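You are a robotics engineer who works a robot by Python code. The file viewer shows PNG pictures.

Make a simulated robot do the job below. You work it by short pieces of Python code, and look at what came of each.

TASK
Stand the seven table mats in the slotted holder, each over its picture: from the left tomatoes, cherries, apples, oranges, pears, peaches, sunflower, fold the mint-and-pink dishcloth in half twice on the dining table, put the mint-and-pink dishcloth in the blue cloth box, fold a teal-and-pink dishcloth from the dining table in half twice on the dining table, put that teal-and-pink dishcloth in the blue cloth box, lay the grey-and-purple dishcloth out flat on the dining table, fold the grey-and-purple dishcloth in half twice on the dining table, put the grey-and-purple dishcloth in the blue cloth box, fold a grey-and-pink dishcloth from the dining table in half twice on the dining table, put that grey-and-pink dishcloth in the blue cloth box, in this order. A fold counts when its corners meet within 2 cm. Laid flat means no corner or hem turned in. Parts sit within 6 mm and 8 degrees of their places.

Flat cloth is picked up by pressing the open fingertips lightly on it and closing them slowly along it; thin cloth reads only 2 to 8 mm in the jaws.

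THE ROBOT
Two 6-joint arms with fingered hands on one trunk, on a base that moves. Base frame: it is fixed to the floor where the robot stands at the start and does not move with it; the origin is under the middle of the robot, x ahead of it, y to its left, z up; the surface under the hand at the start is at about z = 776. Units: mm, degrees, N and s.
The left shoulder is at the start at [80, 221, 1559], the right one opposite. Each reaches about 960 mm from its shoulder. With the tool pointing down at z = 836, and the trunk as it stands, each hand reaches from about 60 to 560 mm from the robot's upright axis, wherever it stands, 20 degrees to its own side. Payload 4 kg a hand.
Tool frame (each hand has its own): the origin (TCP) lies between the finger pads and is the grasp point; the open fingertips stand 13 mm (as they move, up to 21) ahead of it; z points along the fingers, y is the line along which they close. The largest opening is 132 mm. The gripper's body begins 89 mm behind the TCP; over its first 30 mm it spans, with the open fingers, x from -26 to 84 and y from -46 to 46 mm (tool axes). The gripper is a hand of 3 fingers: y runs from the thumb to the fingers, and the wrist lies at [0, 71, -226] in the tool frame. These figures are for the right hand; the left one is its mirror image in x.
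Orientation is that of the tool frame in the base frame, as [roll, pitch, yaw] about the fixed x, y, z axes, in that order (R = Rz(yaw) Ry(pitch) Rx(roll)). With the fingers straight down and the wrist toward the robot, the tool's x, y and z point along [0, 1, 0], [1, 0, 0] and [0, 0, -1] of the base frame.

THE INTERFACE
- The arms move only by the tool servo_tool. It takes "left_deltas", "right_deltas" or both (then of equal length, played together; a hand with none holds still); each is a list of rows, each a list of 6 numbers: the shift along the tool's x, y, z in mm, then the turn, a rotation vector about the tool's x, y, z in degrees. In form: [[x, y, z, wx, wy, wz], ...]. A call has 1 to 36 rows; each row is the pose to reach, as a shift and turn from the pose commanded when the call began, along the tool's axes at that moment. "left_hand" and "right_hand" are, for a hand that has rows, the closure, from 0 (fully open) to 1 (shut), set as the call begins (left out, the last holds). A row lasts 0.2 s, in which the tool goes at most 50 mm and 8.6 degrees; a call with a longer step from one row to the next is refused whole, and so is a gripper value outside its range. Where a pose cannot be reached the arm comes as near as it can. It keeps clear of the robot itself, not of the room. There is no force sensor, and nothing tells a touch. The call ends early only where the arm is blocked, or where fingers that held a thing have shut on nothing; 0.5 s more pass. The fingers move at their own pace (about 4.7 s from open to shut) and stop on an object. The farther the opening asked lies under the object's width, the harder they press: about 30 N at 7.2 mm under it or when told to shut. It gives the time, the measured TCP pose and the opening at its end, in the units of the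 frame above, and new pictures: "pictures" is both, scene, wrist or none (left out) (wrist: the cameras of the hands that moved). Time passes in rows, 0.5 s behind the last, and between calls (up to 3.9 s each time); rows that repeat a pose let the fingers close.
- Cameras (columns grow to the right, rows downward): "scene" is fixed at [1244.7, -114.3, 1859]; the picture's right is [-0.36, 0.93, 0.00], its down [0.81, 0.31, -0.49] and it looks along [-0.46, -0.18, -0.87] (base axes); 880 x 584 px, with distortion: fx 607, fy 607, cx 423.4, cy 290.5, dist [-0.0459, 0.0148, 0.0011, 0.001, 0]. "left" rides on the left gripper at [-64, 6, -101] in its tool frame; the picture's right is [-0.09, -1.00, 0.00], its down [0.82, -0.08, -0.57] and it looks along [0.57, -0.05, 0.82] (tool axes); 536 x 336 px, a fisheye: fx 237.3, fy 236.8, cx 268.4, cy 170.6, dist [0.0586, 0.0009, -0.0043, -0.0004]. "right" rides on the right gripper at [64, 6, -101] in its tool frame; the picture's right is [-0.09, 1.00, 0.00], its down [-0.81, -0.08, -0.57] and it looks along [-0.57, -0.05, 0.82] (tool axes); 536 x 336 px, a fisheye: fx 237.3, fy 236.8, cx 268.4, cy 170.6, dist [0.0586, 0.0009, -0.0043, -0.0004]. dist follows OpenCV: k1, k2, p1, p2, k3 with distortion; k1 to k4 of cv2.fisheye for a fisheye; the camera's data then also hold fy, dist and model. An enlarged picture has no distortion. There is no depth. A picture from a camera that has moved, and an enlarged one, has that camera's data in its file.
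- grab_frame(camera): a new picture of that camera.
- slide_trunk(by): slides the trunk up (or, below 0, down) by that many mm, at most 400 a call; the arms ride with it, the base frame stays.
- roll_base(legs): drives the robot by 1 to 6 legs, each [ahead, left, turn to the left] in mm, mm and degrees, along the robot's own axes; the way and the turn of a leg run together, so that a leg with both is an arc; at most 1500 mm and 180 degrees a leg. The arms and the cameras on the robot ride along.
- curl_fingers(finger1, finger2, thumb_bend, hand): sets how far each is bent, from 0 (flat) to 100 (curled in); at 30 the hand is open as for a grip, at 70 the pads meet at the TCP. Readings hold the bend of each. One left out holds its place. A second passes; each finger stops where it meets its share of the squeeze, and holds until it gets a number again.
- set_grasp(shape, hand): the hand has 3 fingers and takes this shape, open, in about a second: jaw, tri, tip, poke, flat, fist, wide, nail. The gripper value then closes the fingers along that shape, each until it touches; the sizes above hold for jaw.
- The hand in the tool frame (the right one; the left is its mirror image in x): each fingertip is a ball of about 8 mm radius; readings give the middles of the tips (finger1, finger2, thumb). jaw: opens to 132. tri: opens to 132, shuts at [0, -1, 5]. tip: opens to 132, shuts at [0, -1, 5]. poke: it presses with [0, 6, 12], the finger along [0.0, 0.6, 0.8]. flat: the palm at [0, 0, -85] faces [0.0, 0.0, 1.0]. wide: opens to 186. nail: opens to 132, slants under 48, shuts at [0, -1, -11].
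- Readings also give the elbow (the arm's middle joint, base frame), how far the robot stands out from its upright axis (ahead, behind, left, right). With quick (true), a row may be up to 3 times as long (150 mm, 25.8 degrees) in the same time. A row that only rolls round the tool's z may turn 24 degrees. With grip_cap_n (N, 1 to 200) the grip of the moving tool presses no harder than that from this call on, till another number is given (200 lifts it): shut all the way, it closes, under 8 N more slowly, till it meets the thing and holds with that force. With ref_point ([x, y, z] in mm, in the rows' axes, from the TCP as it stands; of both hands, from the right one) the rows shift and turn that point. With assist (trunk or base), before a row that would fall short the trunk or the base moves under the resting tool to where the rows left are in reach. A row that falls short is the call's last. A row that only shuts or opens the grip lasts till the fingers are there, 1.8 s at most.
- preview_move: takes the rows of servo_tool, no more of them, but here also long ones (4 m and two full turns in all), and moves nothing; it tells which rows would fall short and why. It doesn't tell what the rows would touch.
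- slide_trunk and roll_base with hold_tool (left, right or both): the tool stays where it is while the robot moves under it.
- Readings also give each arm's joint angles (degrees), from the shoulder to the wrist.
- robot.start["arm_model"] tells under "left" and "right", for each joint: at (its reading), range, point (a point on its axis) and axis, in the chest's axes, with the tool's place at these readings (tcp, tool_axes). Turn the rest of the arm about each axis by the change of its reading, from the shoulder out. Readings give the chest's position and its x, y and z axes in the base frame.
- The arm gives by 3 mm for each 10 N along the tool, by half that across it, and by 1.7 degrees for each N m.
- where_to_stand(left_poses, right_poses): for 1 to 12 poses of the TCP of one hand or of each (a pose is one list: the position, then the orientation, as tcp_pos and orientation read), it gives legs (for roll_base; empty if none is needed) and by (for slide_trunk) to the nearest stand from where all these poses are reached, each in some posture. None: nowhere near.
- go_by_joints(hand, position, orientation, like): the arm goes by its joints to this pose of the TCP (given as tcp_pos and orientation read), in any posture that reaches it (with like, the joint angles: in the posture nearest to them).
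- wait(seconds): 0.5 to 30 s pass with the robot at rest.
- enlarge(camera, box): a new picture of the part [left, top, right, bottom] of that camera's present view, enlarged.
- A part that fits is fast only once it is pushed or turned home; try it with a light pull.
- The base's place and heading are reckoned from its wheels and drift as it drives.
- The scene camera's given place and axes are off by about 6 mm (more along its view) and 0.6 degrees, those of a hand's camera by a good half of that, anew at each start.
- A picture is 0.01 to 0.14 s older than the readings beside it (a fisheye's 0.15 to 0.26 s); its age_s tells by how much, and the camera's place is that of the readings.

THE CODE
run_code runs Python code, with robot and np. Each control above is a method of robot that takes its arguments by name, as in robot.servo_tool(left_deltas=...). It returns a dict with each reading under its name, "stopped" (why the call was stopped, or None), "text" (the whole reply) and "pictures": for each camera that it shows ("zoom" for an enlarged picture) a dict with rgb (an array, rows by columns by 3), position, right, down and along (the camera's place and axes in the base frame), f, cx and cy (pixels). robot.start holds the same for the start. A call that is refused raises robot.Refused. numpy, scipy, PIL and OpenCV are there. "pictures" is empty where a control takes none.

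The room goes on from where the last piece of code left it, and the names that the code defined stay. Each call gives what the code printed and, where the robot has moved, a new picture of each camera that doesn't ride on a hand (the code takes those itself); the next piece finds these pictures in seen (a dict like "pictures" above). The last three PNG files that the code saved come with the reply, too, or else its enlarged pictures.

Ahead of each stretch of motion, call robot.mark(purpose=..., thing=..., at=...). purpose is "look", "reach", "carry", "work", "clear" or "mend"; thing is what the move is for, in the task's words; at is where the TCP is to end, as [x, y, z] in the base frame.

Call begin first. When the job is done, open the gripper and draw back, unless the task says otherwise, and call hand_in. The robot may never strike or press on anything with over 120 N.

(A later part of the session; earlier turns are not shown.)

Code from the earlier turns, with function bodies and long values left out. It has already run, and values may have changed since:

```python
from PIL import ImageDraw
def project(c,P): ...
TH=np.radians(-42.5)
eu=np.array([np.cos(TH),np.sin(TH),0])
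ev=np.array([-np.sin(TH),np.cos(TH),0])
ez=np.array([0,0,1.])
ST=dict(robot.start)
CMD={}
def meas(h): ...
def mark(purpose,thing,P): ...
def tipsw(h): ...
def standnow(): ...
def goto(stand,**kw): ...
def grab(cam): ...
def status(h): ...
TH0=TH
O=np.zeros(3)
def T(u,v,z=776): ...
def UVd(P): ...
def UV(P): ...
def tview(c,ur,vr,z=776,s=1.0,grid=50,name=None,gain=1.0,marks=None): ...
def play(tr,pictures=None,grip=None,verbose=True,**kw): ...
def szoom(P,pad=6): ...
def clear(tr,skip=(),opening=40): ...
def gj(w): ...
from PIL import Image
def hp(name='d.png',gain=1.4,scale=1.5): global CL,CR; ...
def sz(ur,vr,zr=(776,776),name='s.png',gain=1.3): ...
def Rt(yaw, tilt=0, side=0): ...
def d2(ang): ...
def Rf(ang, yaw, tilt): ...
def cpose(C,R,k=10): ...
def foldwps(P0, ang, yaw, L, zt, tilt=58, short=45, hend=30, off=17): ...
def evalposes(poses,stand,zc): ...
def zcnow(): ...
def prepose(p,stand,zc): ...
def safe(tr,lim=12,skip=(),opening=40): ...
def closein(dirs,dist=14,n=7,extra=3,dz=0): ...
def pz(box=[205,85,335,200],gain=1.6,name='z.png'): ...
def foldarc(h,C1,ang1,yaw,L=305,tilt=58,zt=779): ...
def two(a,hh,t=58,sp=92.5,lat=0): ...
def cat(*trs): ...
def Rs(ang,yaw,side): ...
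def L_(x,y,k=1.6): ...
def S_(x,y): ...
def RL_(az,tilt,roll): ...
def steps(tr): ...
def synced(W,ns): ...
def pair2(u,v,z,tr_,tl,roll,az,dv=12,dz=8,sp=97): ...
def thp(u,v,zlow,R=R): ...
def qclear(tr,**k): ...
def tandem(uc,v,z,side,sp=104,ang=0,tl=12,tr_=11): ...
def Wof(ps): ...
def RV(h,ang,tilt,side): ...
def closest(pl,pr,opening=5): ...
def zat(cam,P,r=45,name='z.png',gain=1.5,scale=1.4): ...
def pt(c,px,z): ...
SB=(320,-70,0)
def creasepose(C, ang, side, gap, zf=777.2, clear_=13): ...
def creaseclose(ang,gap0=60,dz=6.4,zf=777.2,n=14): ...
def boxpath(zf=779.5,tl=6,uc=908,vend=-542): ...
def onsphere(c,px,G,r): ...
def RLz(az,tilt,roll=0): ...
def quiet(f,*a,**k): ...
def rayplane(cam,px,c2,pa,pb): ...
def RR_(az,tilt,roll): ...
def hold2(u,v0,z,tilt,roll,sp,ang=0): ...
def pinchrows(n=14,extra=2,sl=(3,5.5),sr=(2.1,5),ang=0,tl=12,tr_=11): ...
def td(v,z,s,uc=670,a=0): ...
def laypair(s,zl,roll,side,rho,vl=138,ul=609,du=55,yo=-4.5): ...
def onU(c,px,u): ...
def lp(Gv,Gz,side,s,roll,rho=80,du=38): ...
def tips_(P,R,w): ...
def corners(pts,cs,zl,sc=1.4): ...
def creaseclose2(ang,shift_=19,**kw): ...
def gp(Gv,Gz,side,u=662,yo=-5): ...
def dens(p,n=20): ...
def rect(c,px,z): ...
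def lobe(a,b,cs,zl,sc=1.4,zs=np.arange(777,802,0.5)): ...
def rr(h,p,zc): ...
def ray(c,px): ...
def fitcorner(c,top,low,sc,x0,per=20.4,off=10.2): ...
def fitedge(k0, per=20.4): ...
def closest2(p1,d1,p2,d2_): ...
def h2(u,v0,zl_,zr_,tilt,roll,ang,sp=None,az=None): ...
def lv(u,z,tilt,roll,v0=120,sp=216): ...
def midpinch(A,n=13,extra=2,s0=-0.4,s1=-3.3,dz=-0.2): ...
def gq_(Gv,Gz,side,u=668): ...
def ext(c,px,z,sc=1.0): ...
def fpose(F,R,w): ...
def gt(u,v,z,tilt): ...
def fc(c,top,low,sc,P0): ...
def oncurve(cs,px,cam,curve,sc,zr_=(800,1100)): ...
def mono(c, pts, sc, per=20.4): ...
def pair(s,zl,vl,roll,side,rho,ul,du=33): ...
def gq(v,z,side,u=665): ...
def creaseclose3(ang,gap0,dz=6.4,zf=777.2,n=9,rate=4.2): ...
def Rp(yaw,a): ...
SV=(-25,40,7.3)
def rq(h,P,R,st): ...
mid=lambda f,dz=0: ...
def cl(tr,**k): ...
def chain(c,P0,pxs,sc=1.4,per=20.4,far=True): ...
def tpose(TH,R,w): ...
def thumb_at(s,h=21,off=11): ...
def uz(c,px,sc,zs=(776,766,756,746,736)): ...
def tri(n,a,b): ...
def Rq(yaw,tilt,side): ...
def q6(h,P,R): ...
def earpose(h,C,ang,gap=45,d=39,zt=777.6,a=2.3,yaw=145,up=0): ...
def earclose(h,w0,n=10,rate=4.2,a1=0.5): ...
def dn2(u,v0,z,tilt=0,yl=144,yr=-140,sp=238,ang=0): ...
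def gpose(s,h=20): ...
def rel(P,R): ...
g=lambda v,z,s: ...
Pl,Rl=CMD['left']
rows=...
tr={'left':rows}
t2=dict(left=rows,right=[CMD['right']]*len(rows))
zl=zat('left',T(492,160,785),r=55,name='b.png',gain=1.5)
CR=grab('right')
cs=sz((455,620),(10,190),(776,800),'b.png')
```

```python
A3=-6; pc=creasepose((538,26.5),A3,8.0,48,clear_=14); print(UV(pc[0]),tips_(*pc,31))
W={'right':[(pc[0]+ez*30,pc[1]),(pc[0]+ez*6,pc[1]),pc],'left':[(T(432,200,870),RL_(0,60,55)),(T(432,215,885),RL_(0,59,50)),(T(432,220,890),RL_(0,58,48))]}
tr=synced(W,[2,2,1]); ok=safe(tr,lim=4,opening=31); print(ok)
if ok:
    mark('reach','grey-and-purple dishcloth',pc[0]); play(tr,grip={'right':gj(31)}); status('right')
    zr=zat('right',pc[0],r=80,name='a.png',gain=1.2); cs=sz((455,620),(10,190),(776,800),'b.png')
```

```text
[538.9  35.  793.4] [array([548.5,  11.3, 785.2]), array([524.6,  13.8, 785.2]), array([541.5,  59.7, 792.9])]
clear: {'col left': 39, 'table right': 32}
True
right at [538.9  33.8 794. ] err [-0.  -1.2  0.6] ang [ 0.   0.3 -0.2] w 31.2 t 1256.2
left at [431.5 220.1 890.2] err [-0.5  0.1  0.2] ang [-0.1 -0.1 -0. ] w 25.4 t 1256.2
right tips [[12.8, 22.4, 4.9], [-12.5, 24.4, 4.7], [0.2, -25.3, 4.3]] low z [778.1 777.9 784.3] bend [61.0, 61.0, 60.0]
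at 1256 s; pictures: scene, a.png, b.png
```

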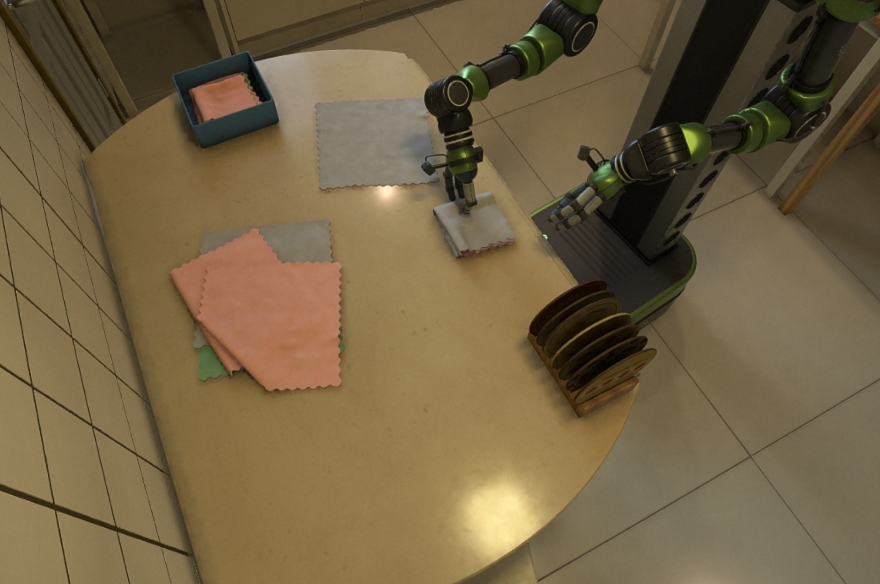

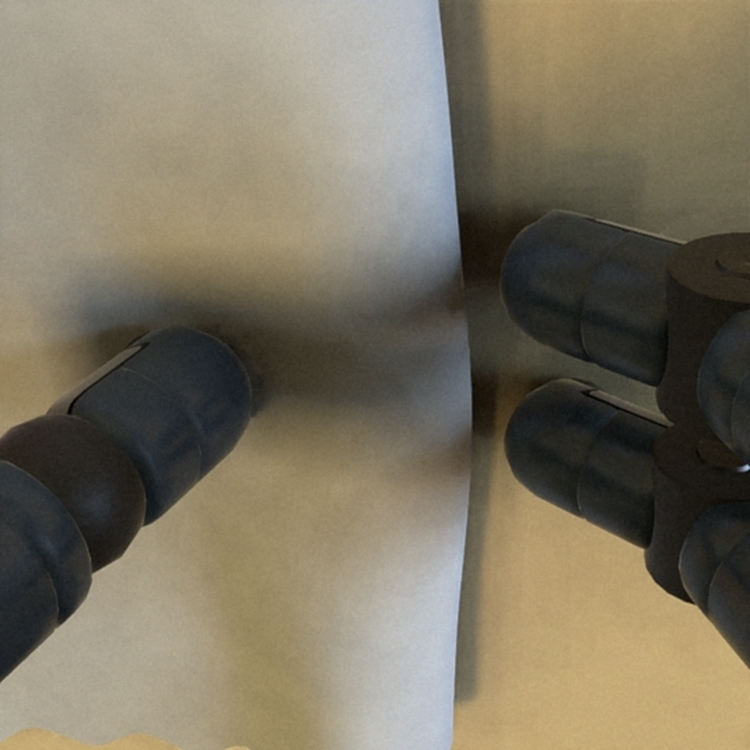

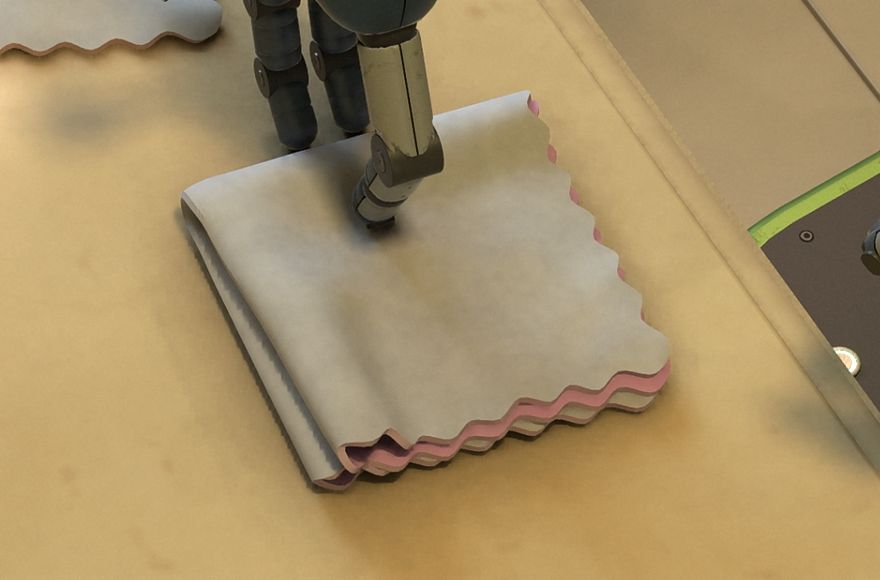

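```python
import inspect
status('right'); status('left')
```

```text
right tips [[12.8, 22.4, 4.9], [-12.5, 24.4, 4.7], [0.2, -25.3, 4.3]] low z [778.1 777.9 784.3] bend [61.0, 61.0, 60.0]
left tips [[-12.5, 20.0, 5.6], [12.4, 19.5, 5.7], [0.9, -22.4, 5.0]] low z [899.  884.4 863.9] bend [63.0, 63.0, 62.0]
at 1256 s; pictures: none, as the robot has not moved
```

```python
mark('reach','grey-and-purple dishcloth',CMD['right'][0])
play(creaseclose3(A3,48,n=9),grip={'right':1},grip_cap_n=7); status('right')
hp('d.png')
sz((430,660),(-40,230),(776,830),'s.png')
```

```text
right at [539.7  46.1 794. ] err [-0.5 -1.3  1.1] ang [ 0.2  0.1 -0.1] w 0.5 t 1258.3
right tips [[11.9, 4.9, 6.1], [-12.2, 4.3, 5.3], [0.0, -14.4, 4.1]] low z [778.8 779.7 785.1] bend [71.0, 71.0, 68.0]
at 1258 s; pictures: scene, d.png, s.png
```

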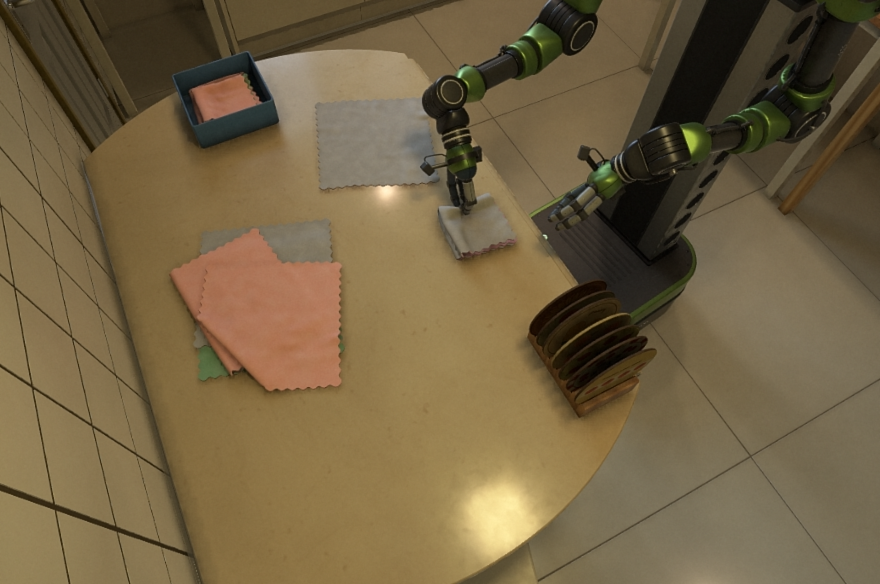

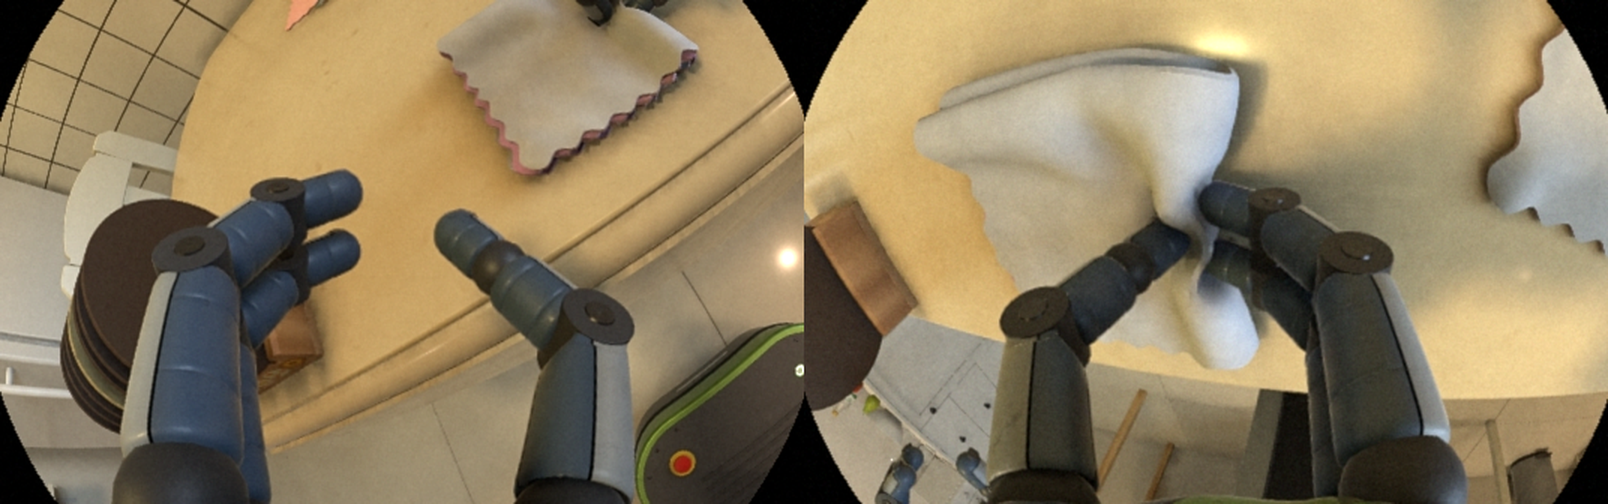

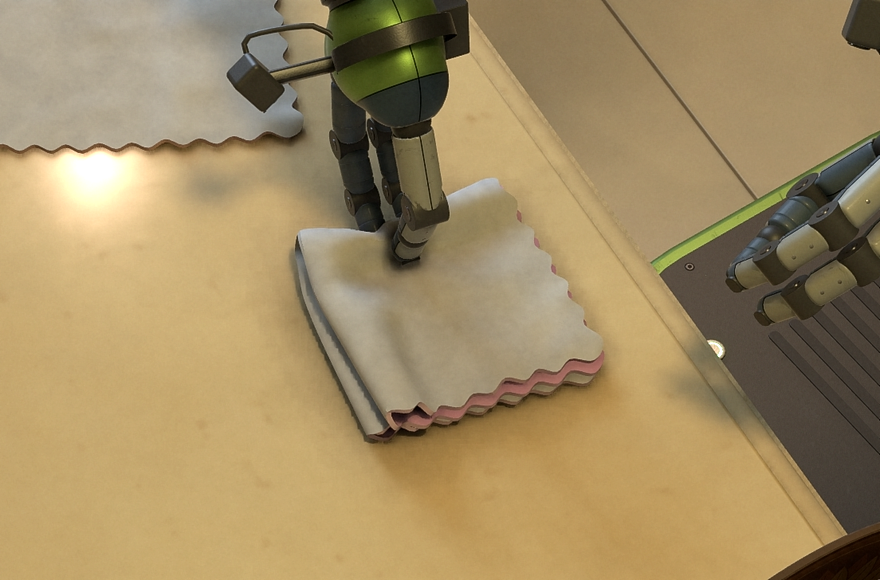

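```python
P0,R0=CMD['right']
W={'right':[(P0+ez*20+ev*2,R0),(T(545,62,870),Rs(-3,-90,6)),(T(552,55,943),Rt(-90,10,8))]}
tr=synced(W,[3,3,3]); print(safe(tr,lim=0), cl(tr))
mark('carry','grey-and-purple dishcloth',W['right'][-1][0])
play(tr,grip={'right':1},grip_cap_n=12); status('right')
pp=prepose(boxpath()[0],SB,zcnow()); print(UV(pp[0]))
```

```text
clear: {'col left': 39, 'table right': 24}
True {'col left': np.float64(39.95767130980819), 'mats left': np.float64(109.67986342171159), 'box left': np.float64(702.9783842075558), 'table left': np.float64(143.020498799802), 'wall left': np.float64(825.4243067884495), 'col right': np.float64(170.0781506862227), 'mats right': np.float64(263.95595572284554), 'box right': np.float64(378.0051202904551), 'table right': np.float64(24.503105207137082), 'wall right': np.float64(651.1981268077228), 'arms': np.float64(145.85345935256584)}
right at [551.3  53.4 942.8] err [-0.7 -1.6 -0.2] ang [ 0.1 -0.1  0.1] w 0.5 t 1260.6
right tips [[11.9, 4.9, 6.1], [-12.2, 4.3, 5.3], [0.6, -12.7, 4.1]] low z [930.2 926.9 931.7] bend [71.0, 71.0, 67.0]
[ 581.9 -130.7  925. ]
at 1261 s; pictures: scene
```

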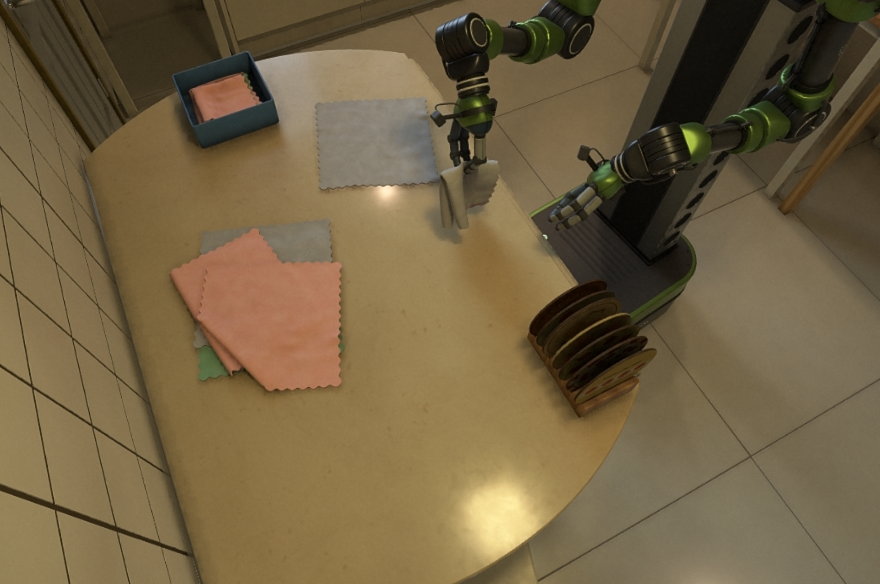

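```python
hp('d.png')
sz((450,660),(-40,200),(776,960),'s.png')
sz((790,1030),(-610,-380),(776,850),'s2.png')
```

```text
at 1262 s; pictures: d.png, s.png, s2.png
```

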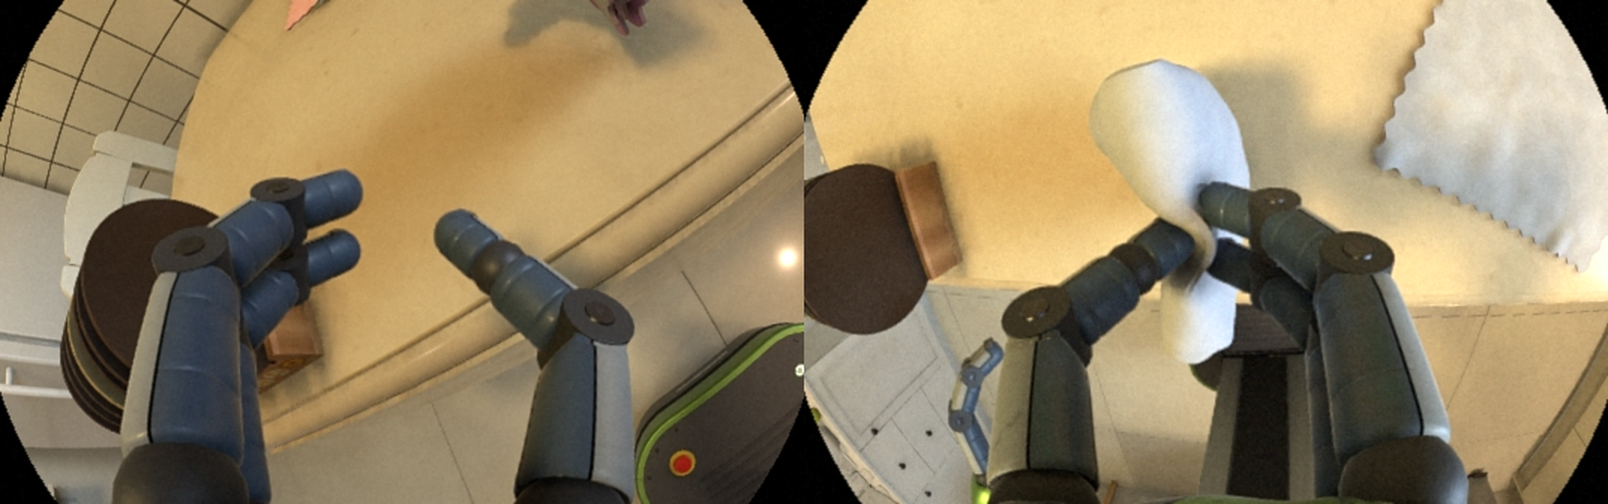

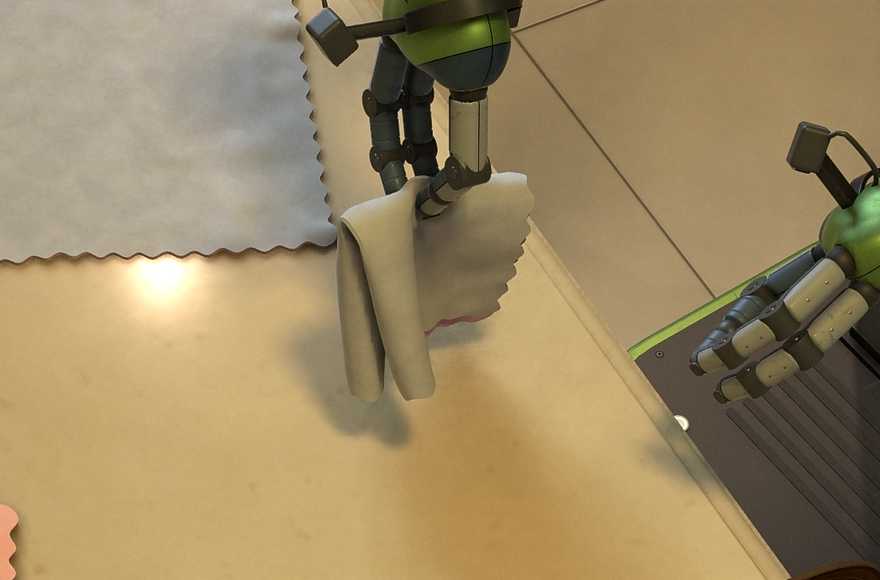

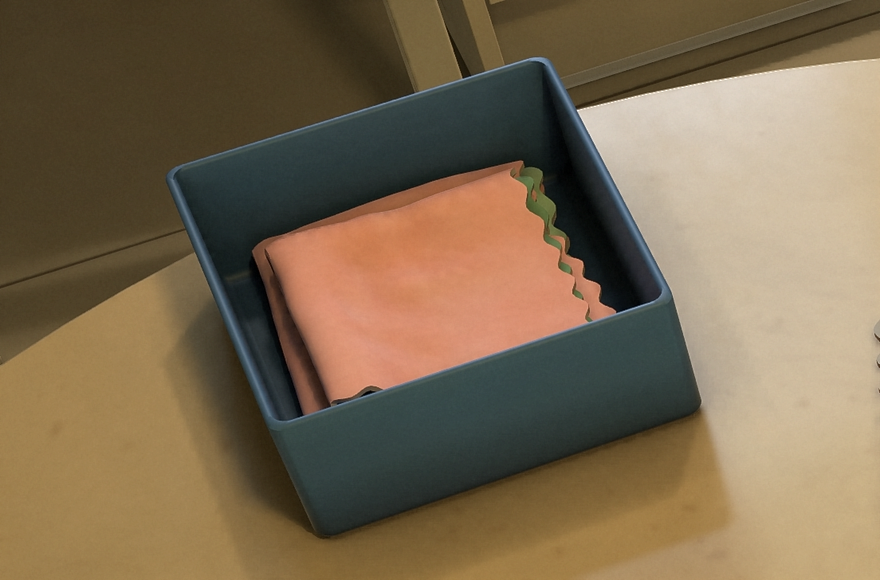

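```python
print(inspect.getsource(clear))
print(ST['left_elbow'] if 'left_elbow' in ST else [k for k in ST])
print(UV(np.array(ST['left_elbow'])), standnow(), zcnow())
```

```text
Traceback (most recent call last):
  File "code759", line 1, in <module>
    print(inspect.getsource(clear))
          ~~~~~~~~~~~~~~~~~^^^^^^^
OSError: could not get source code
at 1262 s; pictures: none, as the robot has not moved
```

```python
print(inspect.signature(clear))
print([k for k in ST])
print(standnow(), zcnow())
for k in ST:
    if 'elbow' in k or 'stands' in k or 'out' in k: print(k, ST[k])
```

```text
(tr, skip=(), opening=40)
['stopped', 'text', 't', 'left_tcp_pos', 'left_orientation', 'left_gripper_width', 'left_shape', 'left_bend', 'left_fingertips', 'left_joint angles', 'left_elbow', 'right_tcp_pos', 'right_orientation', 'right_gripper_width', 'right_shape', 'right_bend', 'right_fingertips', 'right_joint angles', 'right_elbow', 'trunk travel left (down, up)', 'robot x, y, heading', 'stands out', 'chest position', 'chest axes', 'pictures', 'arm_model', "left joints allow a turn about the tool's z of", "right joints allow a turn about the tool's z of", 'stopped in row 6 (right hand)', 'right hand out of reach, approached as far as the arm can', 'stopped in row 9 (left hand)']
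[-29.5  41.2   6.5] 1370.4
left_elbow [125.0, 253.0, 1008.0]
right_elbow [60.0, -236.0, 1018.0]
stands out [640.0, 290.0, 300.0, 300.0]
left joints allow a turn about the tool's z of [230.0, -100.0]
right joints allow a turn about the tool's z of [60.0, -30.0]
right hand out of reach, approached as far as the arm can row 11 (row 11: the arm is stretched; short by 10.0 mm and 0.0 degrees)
at 1262 s; pictures: none, as the robot has not moved
```

```python
pp=prepose(boxpath()[0],SB,zcnow()); pp=(pp[0]+18*ez,pp[1])
tr=synced({'right':[pp]},[6]); print(safe(tr))
mark('carry','grey-and-purple dishcloth',T(908,-542,833))
play(tr)
r=goto(SB)
status('right'); print(UV(meas('right')[0]),UV(meas('left')[0]))
```

```text
clear: {'col left': 39}
True
right at [ 581.3 -130.8  943. ] err [-0.7 -0.1  0. ] ang [-0.1  0.1 -0. ] w 0.5 t 1264.3
stand [323.2 -68.7  -0.1] stopped None t 1266.9
right tips [[11.9, 4.9, 6.1], [-11.6, 4.0, 4.5], [0.6, -12.7, 4.1]] low z [933.5 928.6 933.5] bend [71.0, 71.0, 67.0]
[ 900.2 -313.6  944.6] [792.9  52.9 891.1]
at 1267 s; pictures: scene
```

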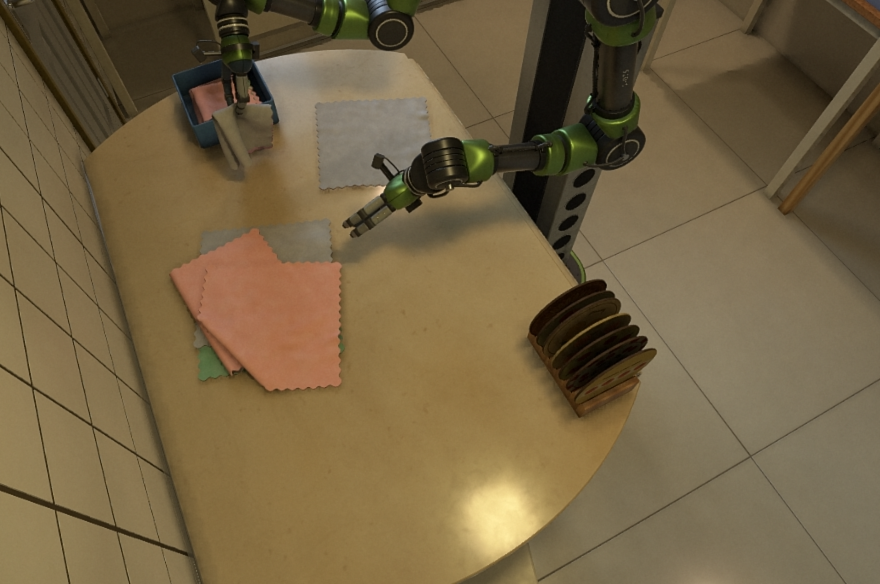

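```python
hp('d.png')
sz((790,1030),(-610,-250),(776,960),'s.png')
tview(CR,(780,1040),(-620,-280),z=848,s=2.5,grid=50,name='t.png',gain=1.5);
```

```text
at 1268 s; pictures: d.png, s.png, t.png
```

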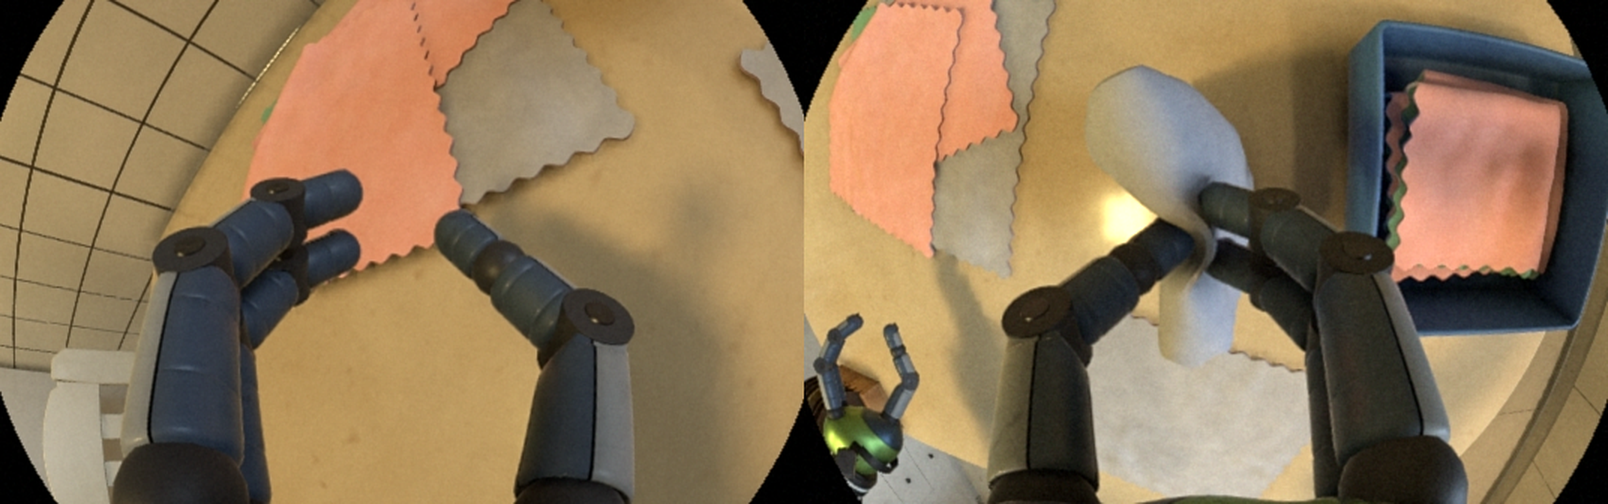

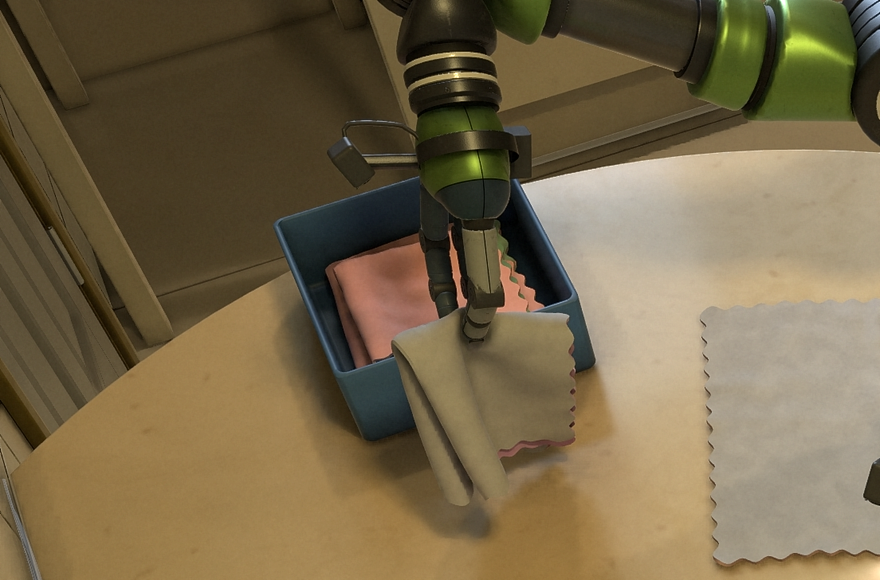

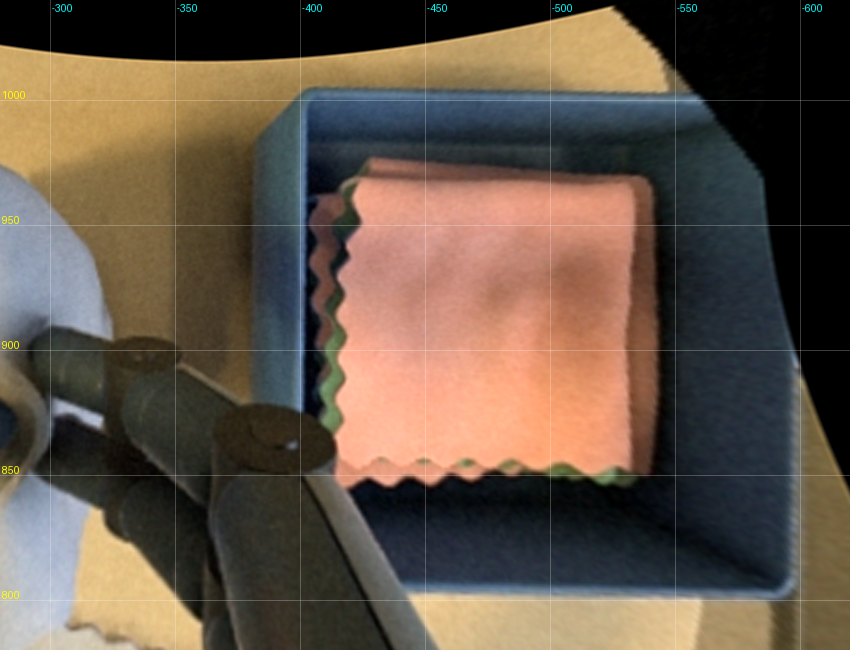

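```python
bp=boxpath(zf=805,uc=902,vend=-553)
bp[1]=(T(901,-406,924),bp[1][1]); bp[2]=(T(901,-464,886),bp[2][1]); bp[3]=(T(902,-504,852),bp[3][1])
tr=synced({'right':bp[1:]},[4,4,4,5]); print(safe(tr,lim=-30),{k:round(v) for k,v in cl(tr).items() if v<60})
mark('carry','grey-and-purple dishcloth',bp[-1][0])
play(tr); status('right')
```

```text
clear: {'col left': 39, 'box right': -17}
True {'col left': 40, 'box right': -17}
right at [ 903.5 -553.3  831.6] err [ 1.5 -0.3 -1.4] ang [ 0.3 -0.1 -0.1] w 0.7 t 1272.0
right tips [[11.9, 4.9, 6.1], [-11.8, 5.3, 6.1], [0.6, -12.7, 4.1]] low z [819.7 817.3 816.5] bend [71.0, 71.0, 67.0]
at 1272 s; pictures: scene
```

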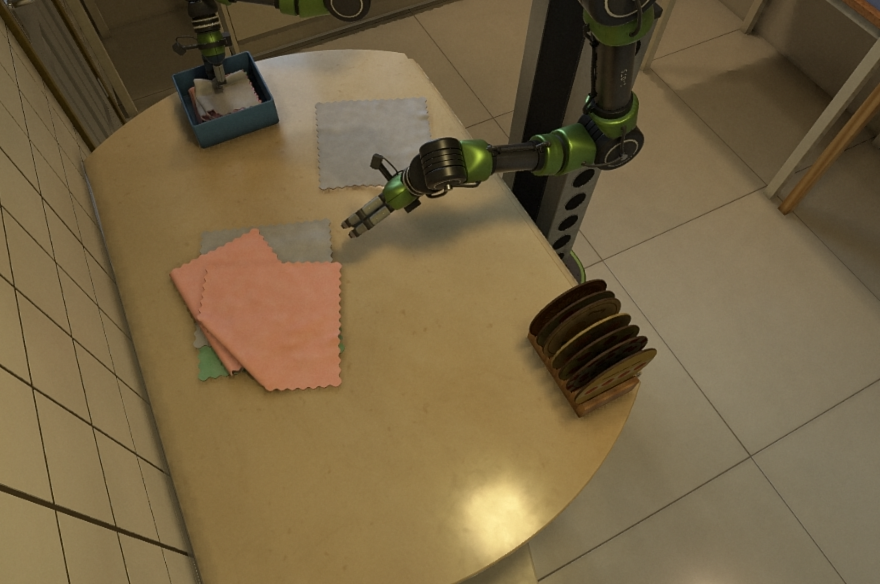

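```python
hp('d.png')
sz((790,1030),(-610,-380),(776,880),'s.png');
```

```text
at 1272 s; pictures: d.png, s.png
```

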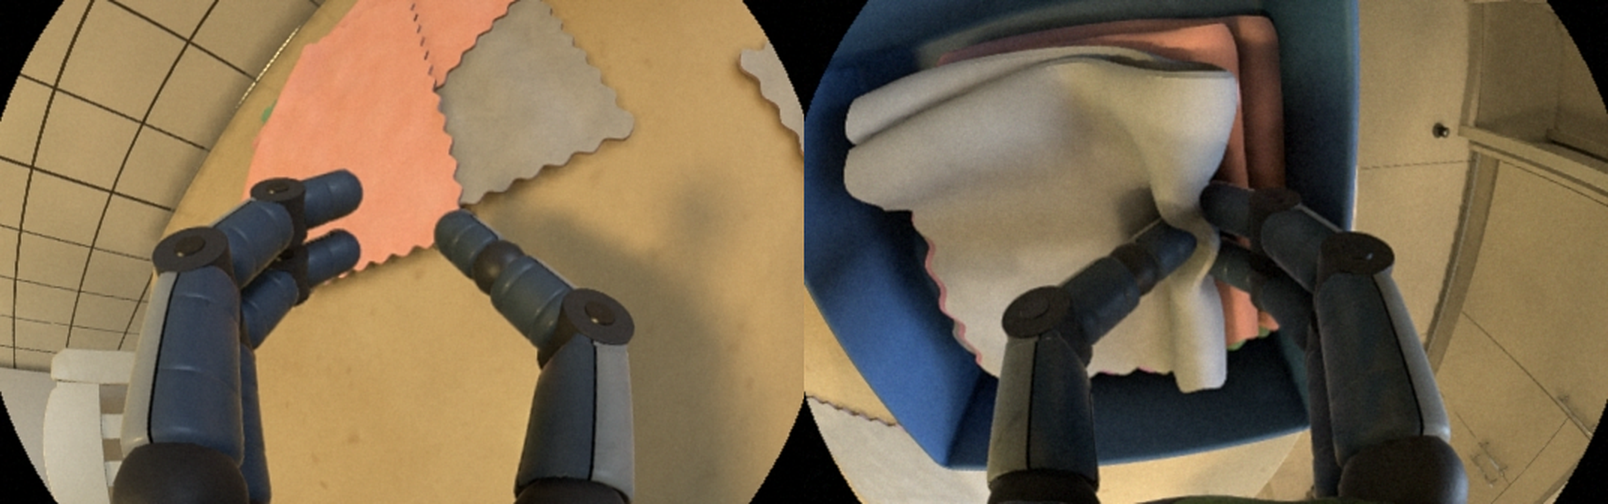

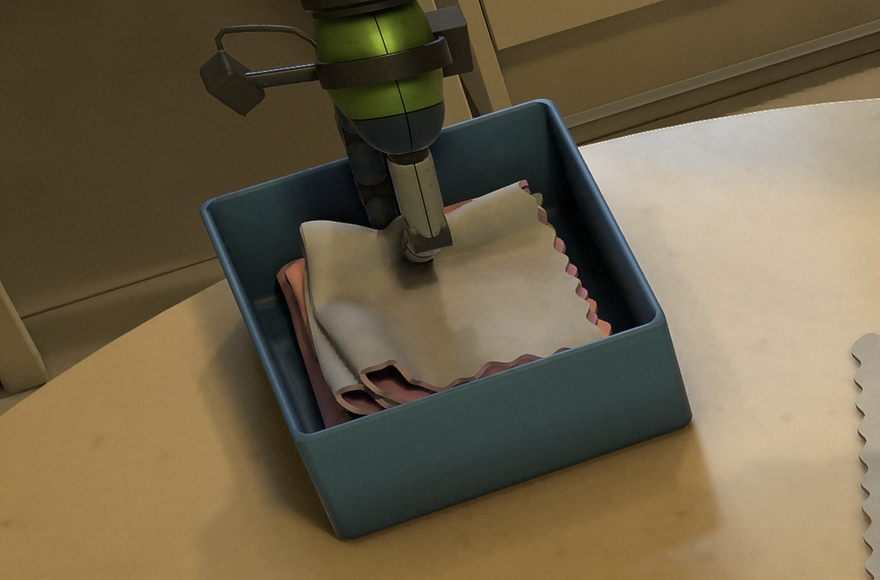

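```python
P0,R0=CMD['right']
W={'right':[(P0+ev*7+ez*6,R0),(P0+ev*11+ez*18,R0),(T(898,-520,885),Rt(-90,12,-8)),(T(886,-475,918),Rt(-90,20,-6))]}
tr=synced(W,[5,2,2,2]); print({k:round(v) for k,v in cl(tr).items() if v<60})
mark('clear','grey-and-purple dishcloth',W['right'][-1][0])
play(tr,grip={'right':gj(30)}); status('right')
```

```text
{'col left': 40, 'box right': -17}
right at [ 887.8 -476.1  916.9] err [ 1.8 -1.1 -1.1] ang [-0.1 -0.1  0.2] w 28.3 t 1275.7
right tips [[12.1, 23.2, 5.4], [-11.7, 22.8, 4.8], [-0.1, -24.4, 4.6]] low z [910.2 902.7 901.2] bend [61.0, 61.0, 62.0]
at 1276 s; pictures: scene
```

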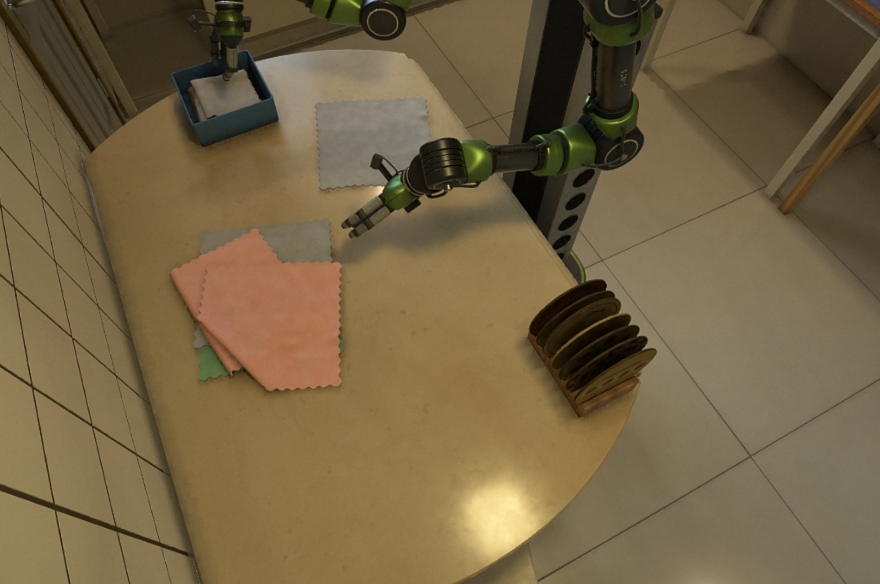

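```python
hp('d.png')
sz((790,1030),(-610,-380),(776,880),'s.png')
tview(CR,(780,1030),(-620,-370),z=815,s=3,grid=20,name='t.png',gain=1.5);
```

```text
at 1276 s; pictures: d.png, s.png, t.png
```

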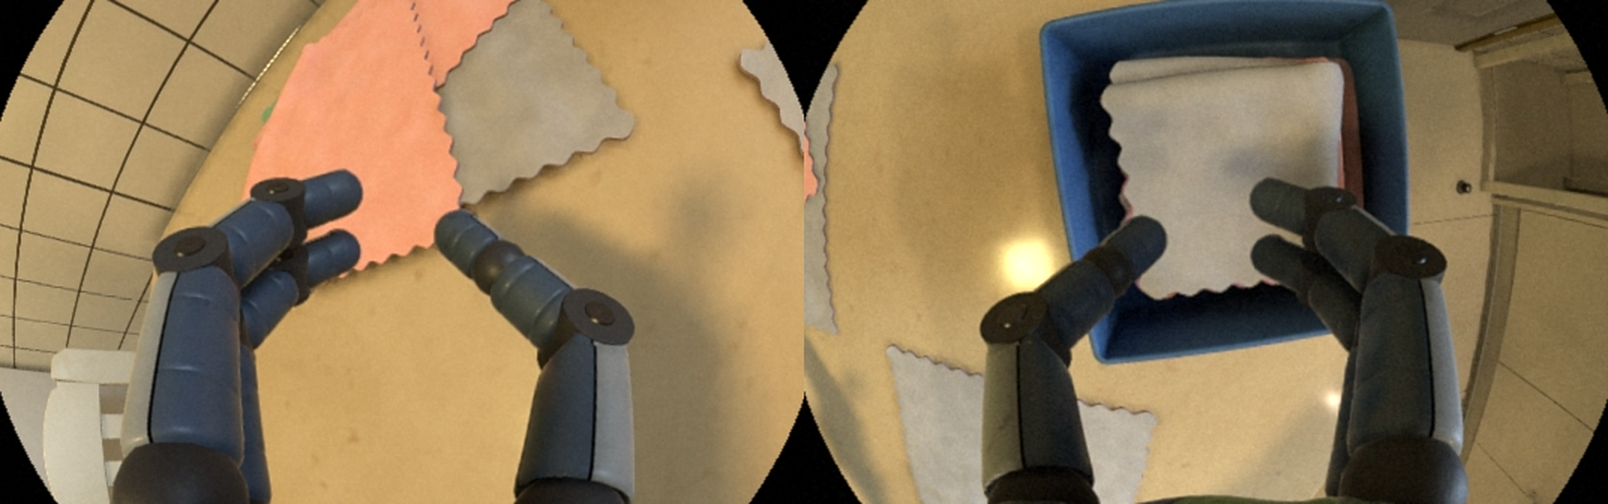

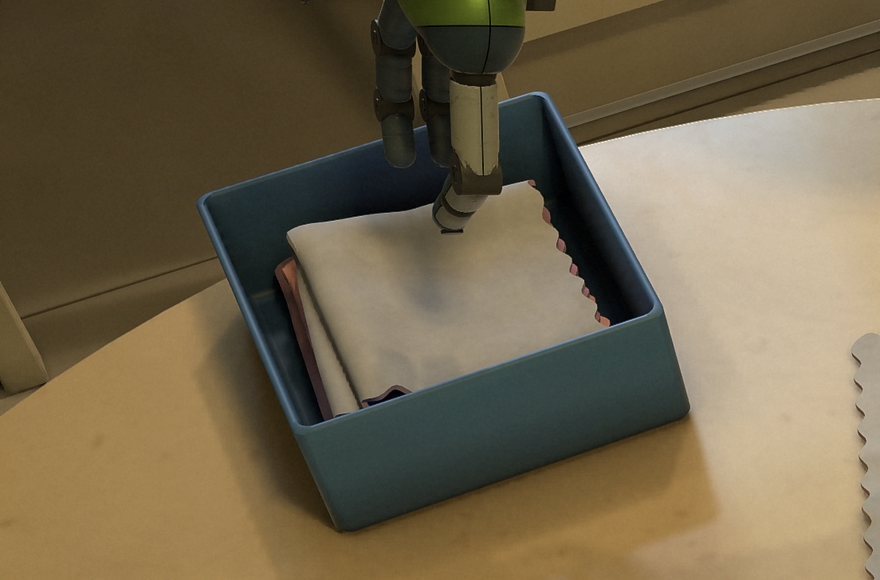

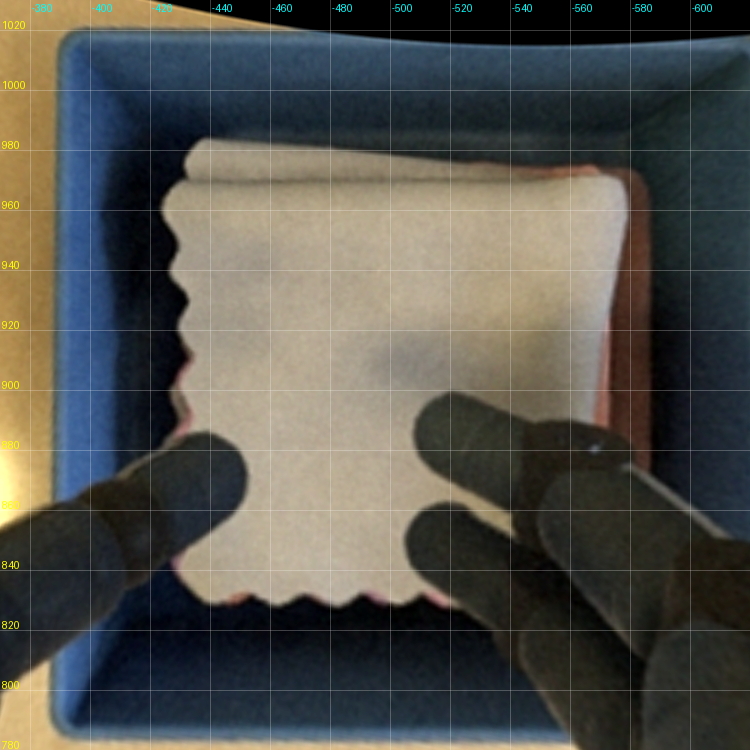

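```python
zc=zcnow()
print(rq('right',(513,-220,791),Rp(-109.4,-0.8),SV))
for P,R in [((560,20,1010),Rp(-90,0)),((560,0,1010),Rp(-100,0)),((560,0,1010),Rp(-120,0))]: print(rq('right',P,R,SV))
np.set_printoptions(suppress=True,precision=2)
def axs(R): return [UVd(R[:,i]).round(2).tolist() for i in range(3)]
print(axs(RL_(0,76,80)),axs(RL_(0,76,0)),axs(RR_(0,76,0)),axs(Rp(-90,0)))
mark('reach','grey-and-pink dishcloth',T(513,-220,791))
r=goto(SV)
print(UV(meas('right')[0]),UV(meas('left')[0]))
```

```text
[23, 7, 91, 39, -94, 98]
[-6, 27, 101, 42, -110, 125]
[-5, 25, 104, 39, -107, 131]
[-6, 22, 109, 28, -100, 146]
[[-0.04, 0.98, -0.17], [0.24, 0.17, 0.96], [0.97, 0.0, -0.24]] [[-0.24, 0.0, -0.97], [0.0, 1.0, 0.0], [0.97, 0.0, -0.24]] [[0.24, -0.0, 0.97], [-0.0, -1.0, -0.0], [0.97, 0.0, -0.24]] [[1.0, -0.0, 0.0], [0.0, -1.0, 0.0], [0.0, 0.0, -1.0]]
stand [-21.23  43.31   7.4 ] stopped None t 1278.8
[ 591.96 -288.23  916.2 ] [430.7  223.32 890.  ]
at 1279 s; pictures: scene
```

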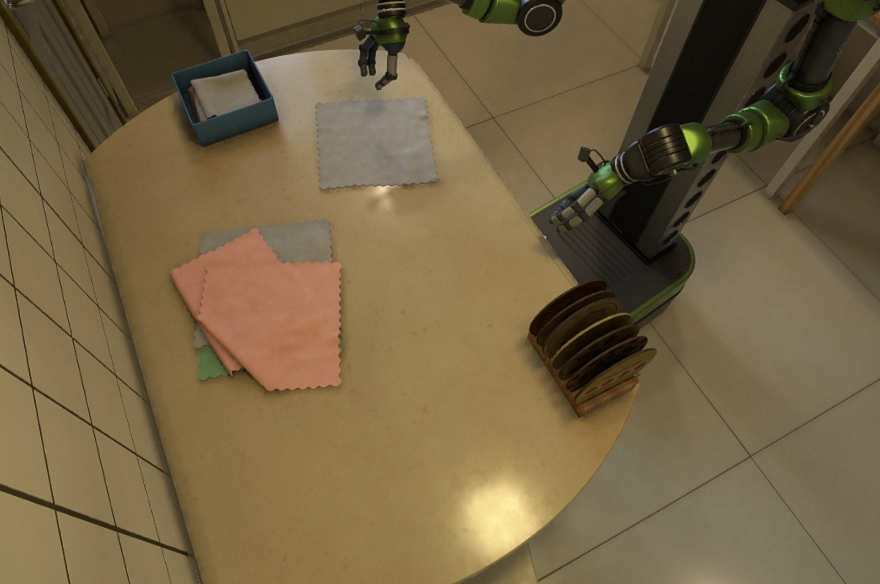

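```python
hp('d.png')
tview(CR,(420,840),(-450,0),z=778,s=2,grid=50,name='t.png',gain=1.3)
cs=sz((430,830),(-440,-20),(776,790),'s.png')
tview(cs,(420,840),(-450,0),z=778,s=2,grid=50,name='s.png',gain=1.3);
```

```text
at 1279 s; pictures: d.png, t.png, s.png
```

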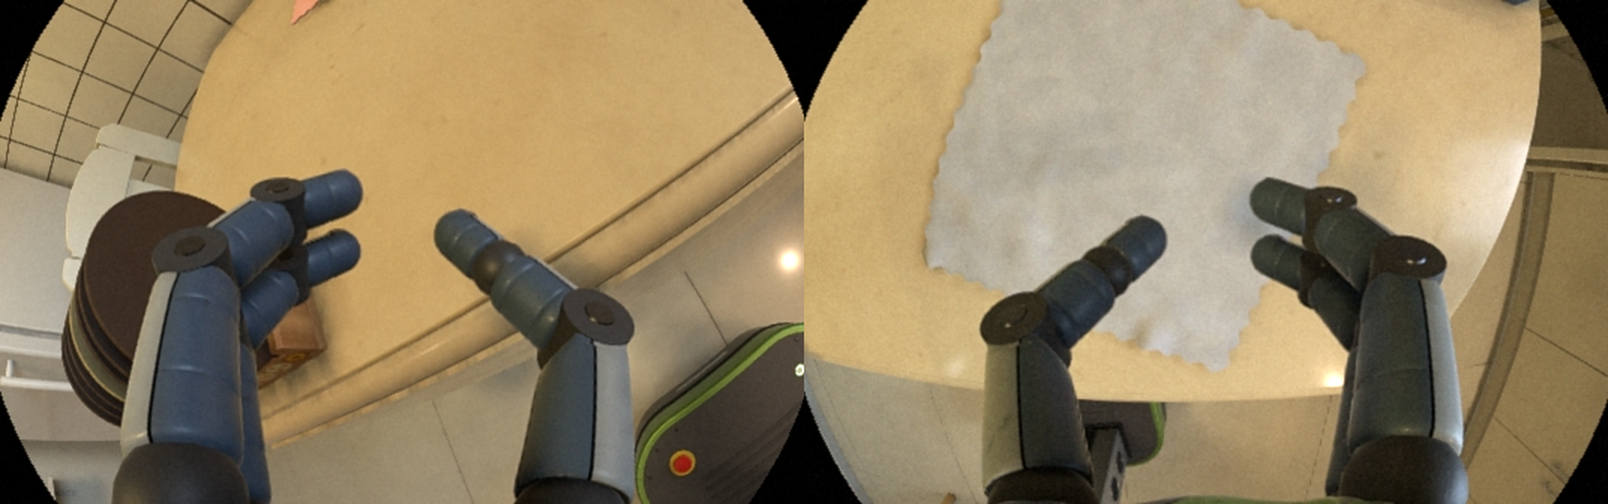

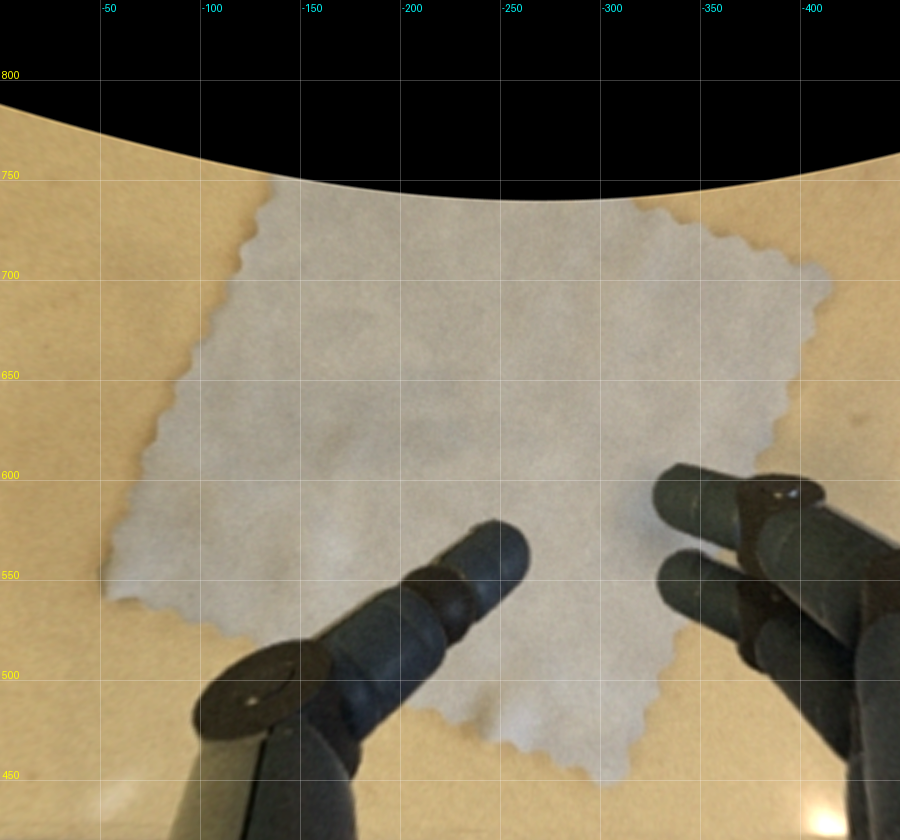

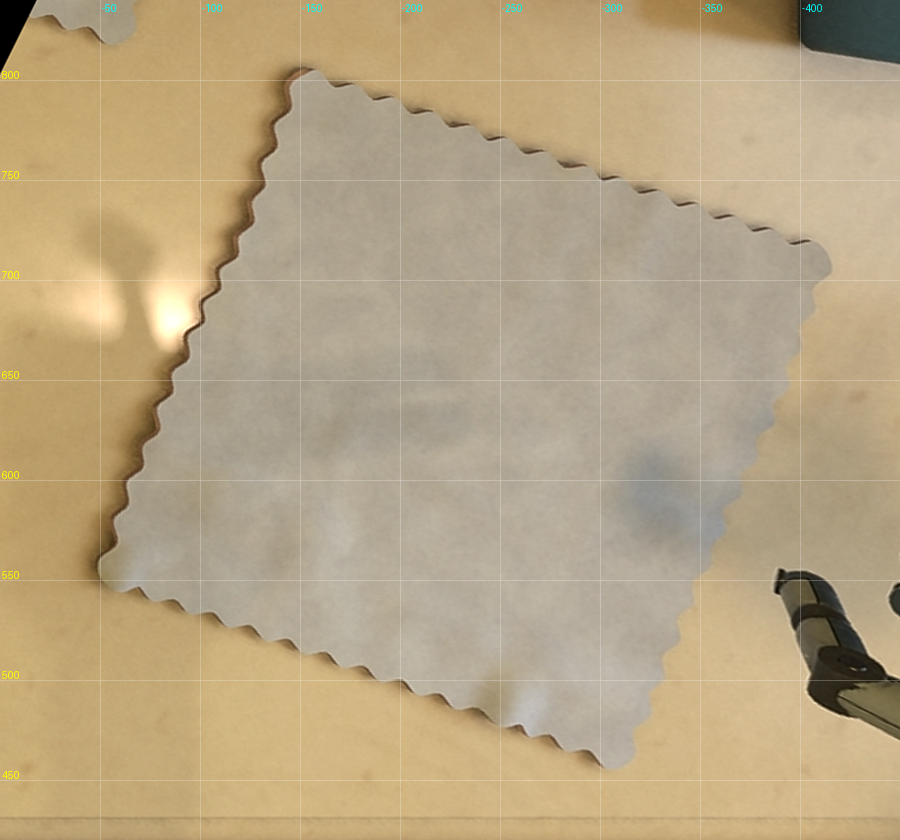

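```python
def tipcheck(h,name):
    tp=tipsw(h); C=tp.mean(0)
    c=szoom(np.array([C+np.array(d)*55 for d in [(1,1,0),(-1,-1,0),(1,-1,0),(-1,1,0)]]),2)
    im=Image.fromarray(np.clip(c['rgb']*1.5,0,255).astype(np.uint8)); d=ImageDraw.Draw(im)
    for p in tp:
        x,y=project(c,p)[0]; x2,y2=project(c,p+8*np.asarray(c['right']))[0]; r=np.hypot(x2-x,y2-y)
        d.ellipse([x-r,y-r,x+r,y+r],outline=(255,0,0))
    x,y=project(c,C)[0]
    for e,col in((eu,(255,255,0)),(ev,(0,255,255))):
        x2,y2=project(c,C+10*e)[0]; d.line([(40,40),(40+x2-x,40+y2-y)],fill=col,width=2)
    im.save(name); return c
tipcheck('right','a.png'); tipcheck('left','b.png'); print(O,np.degrees(TH),np.degrees(TH0))
```

```text
[-3.61  1.53  0.  ] -42.5 -42.5
at 1279 s; pictures: a.png, b.png
```

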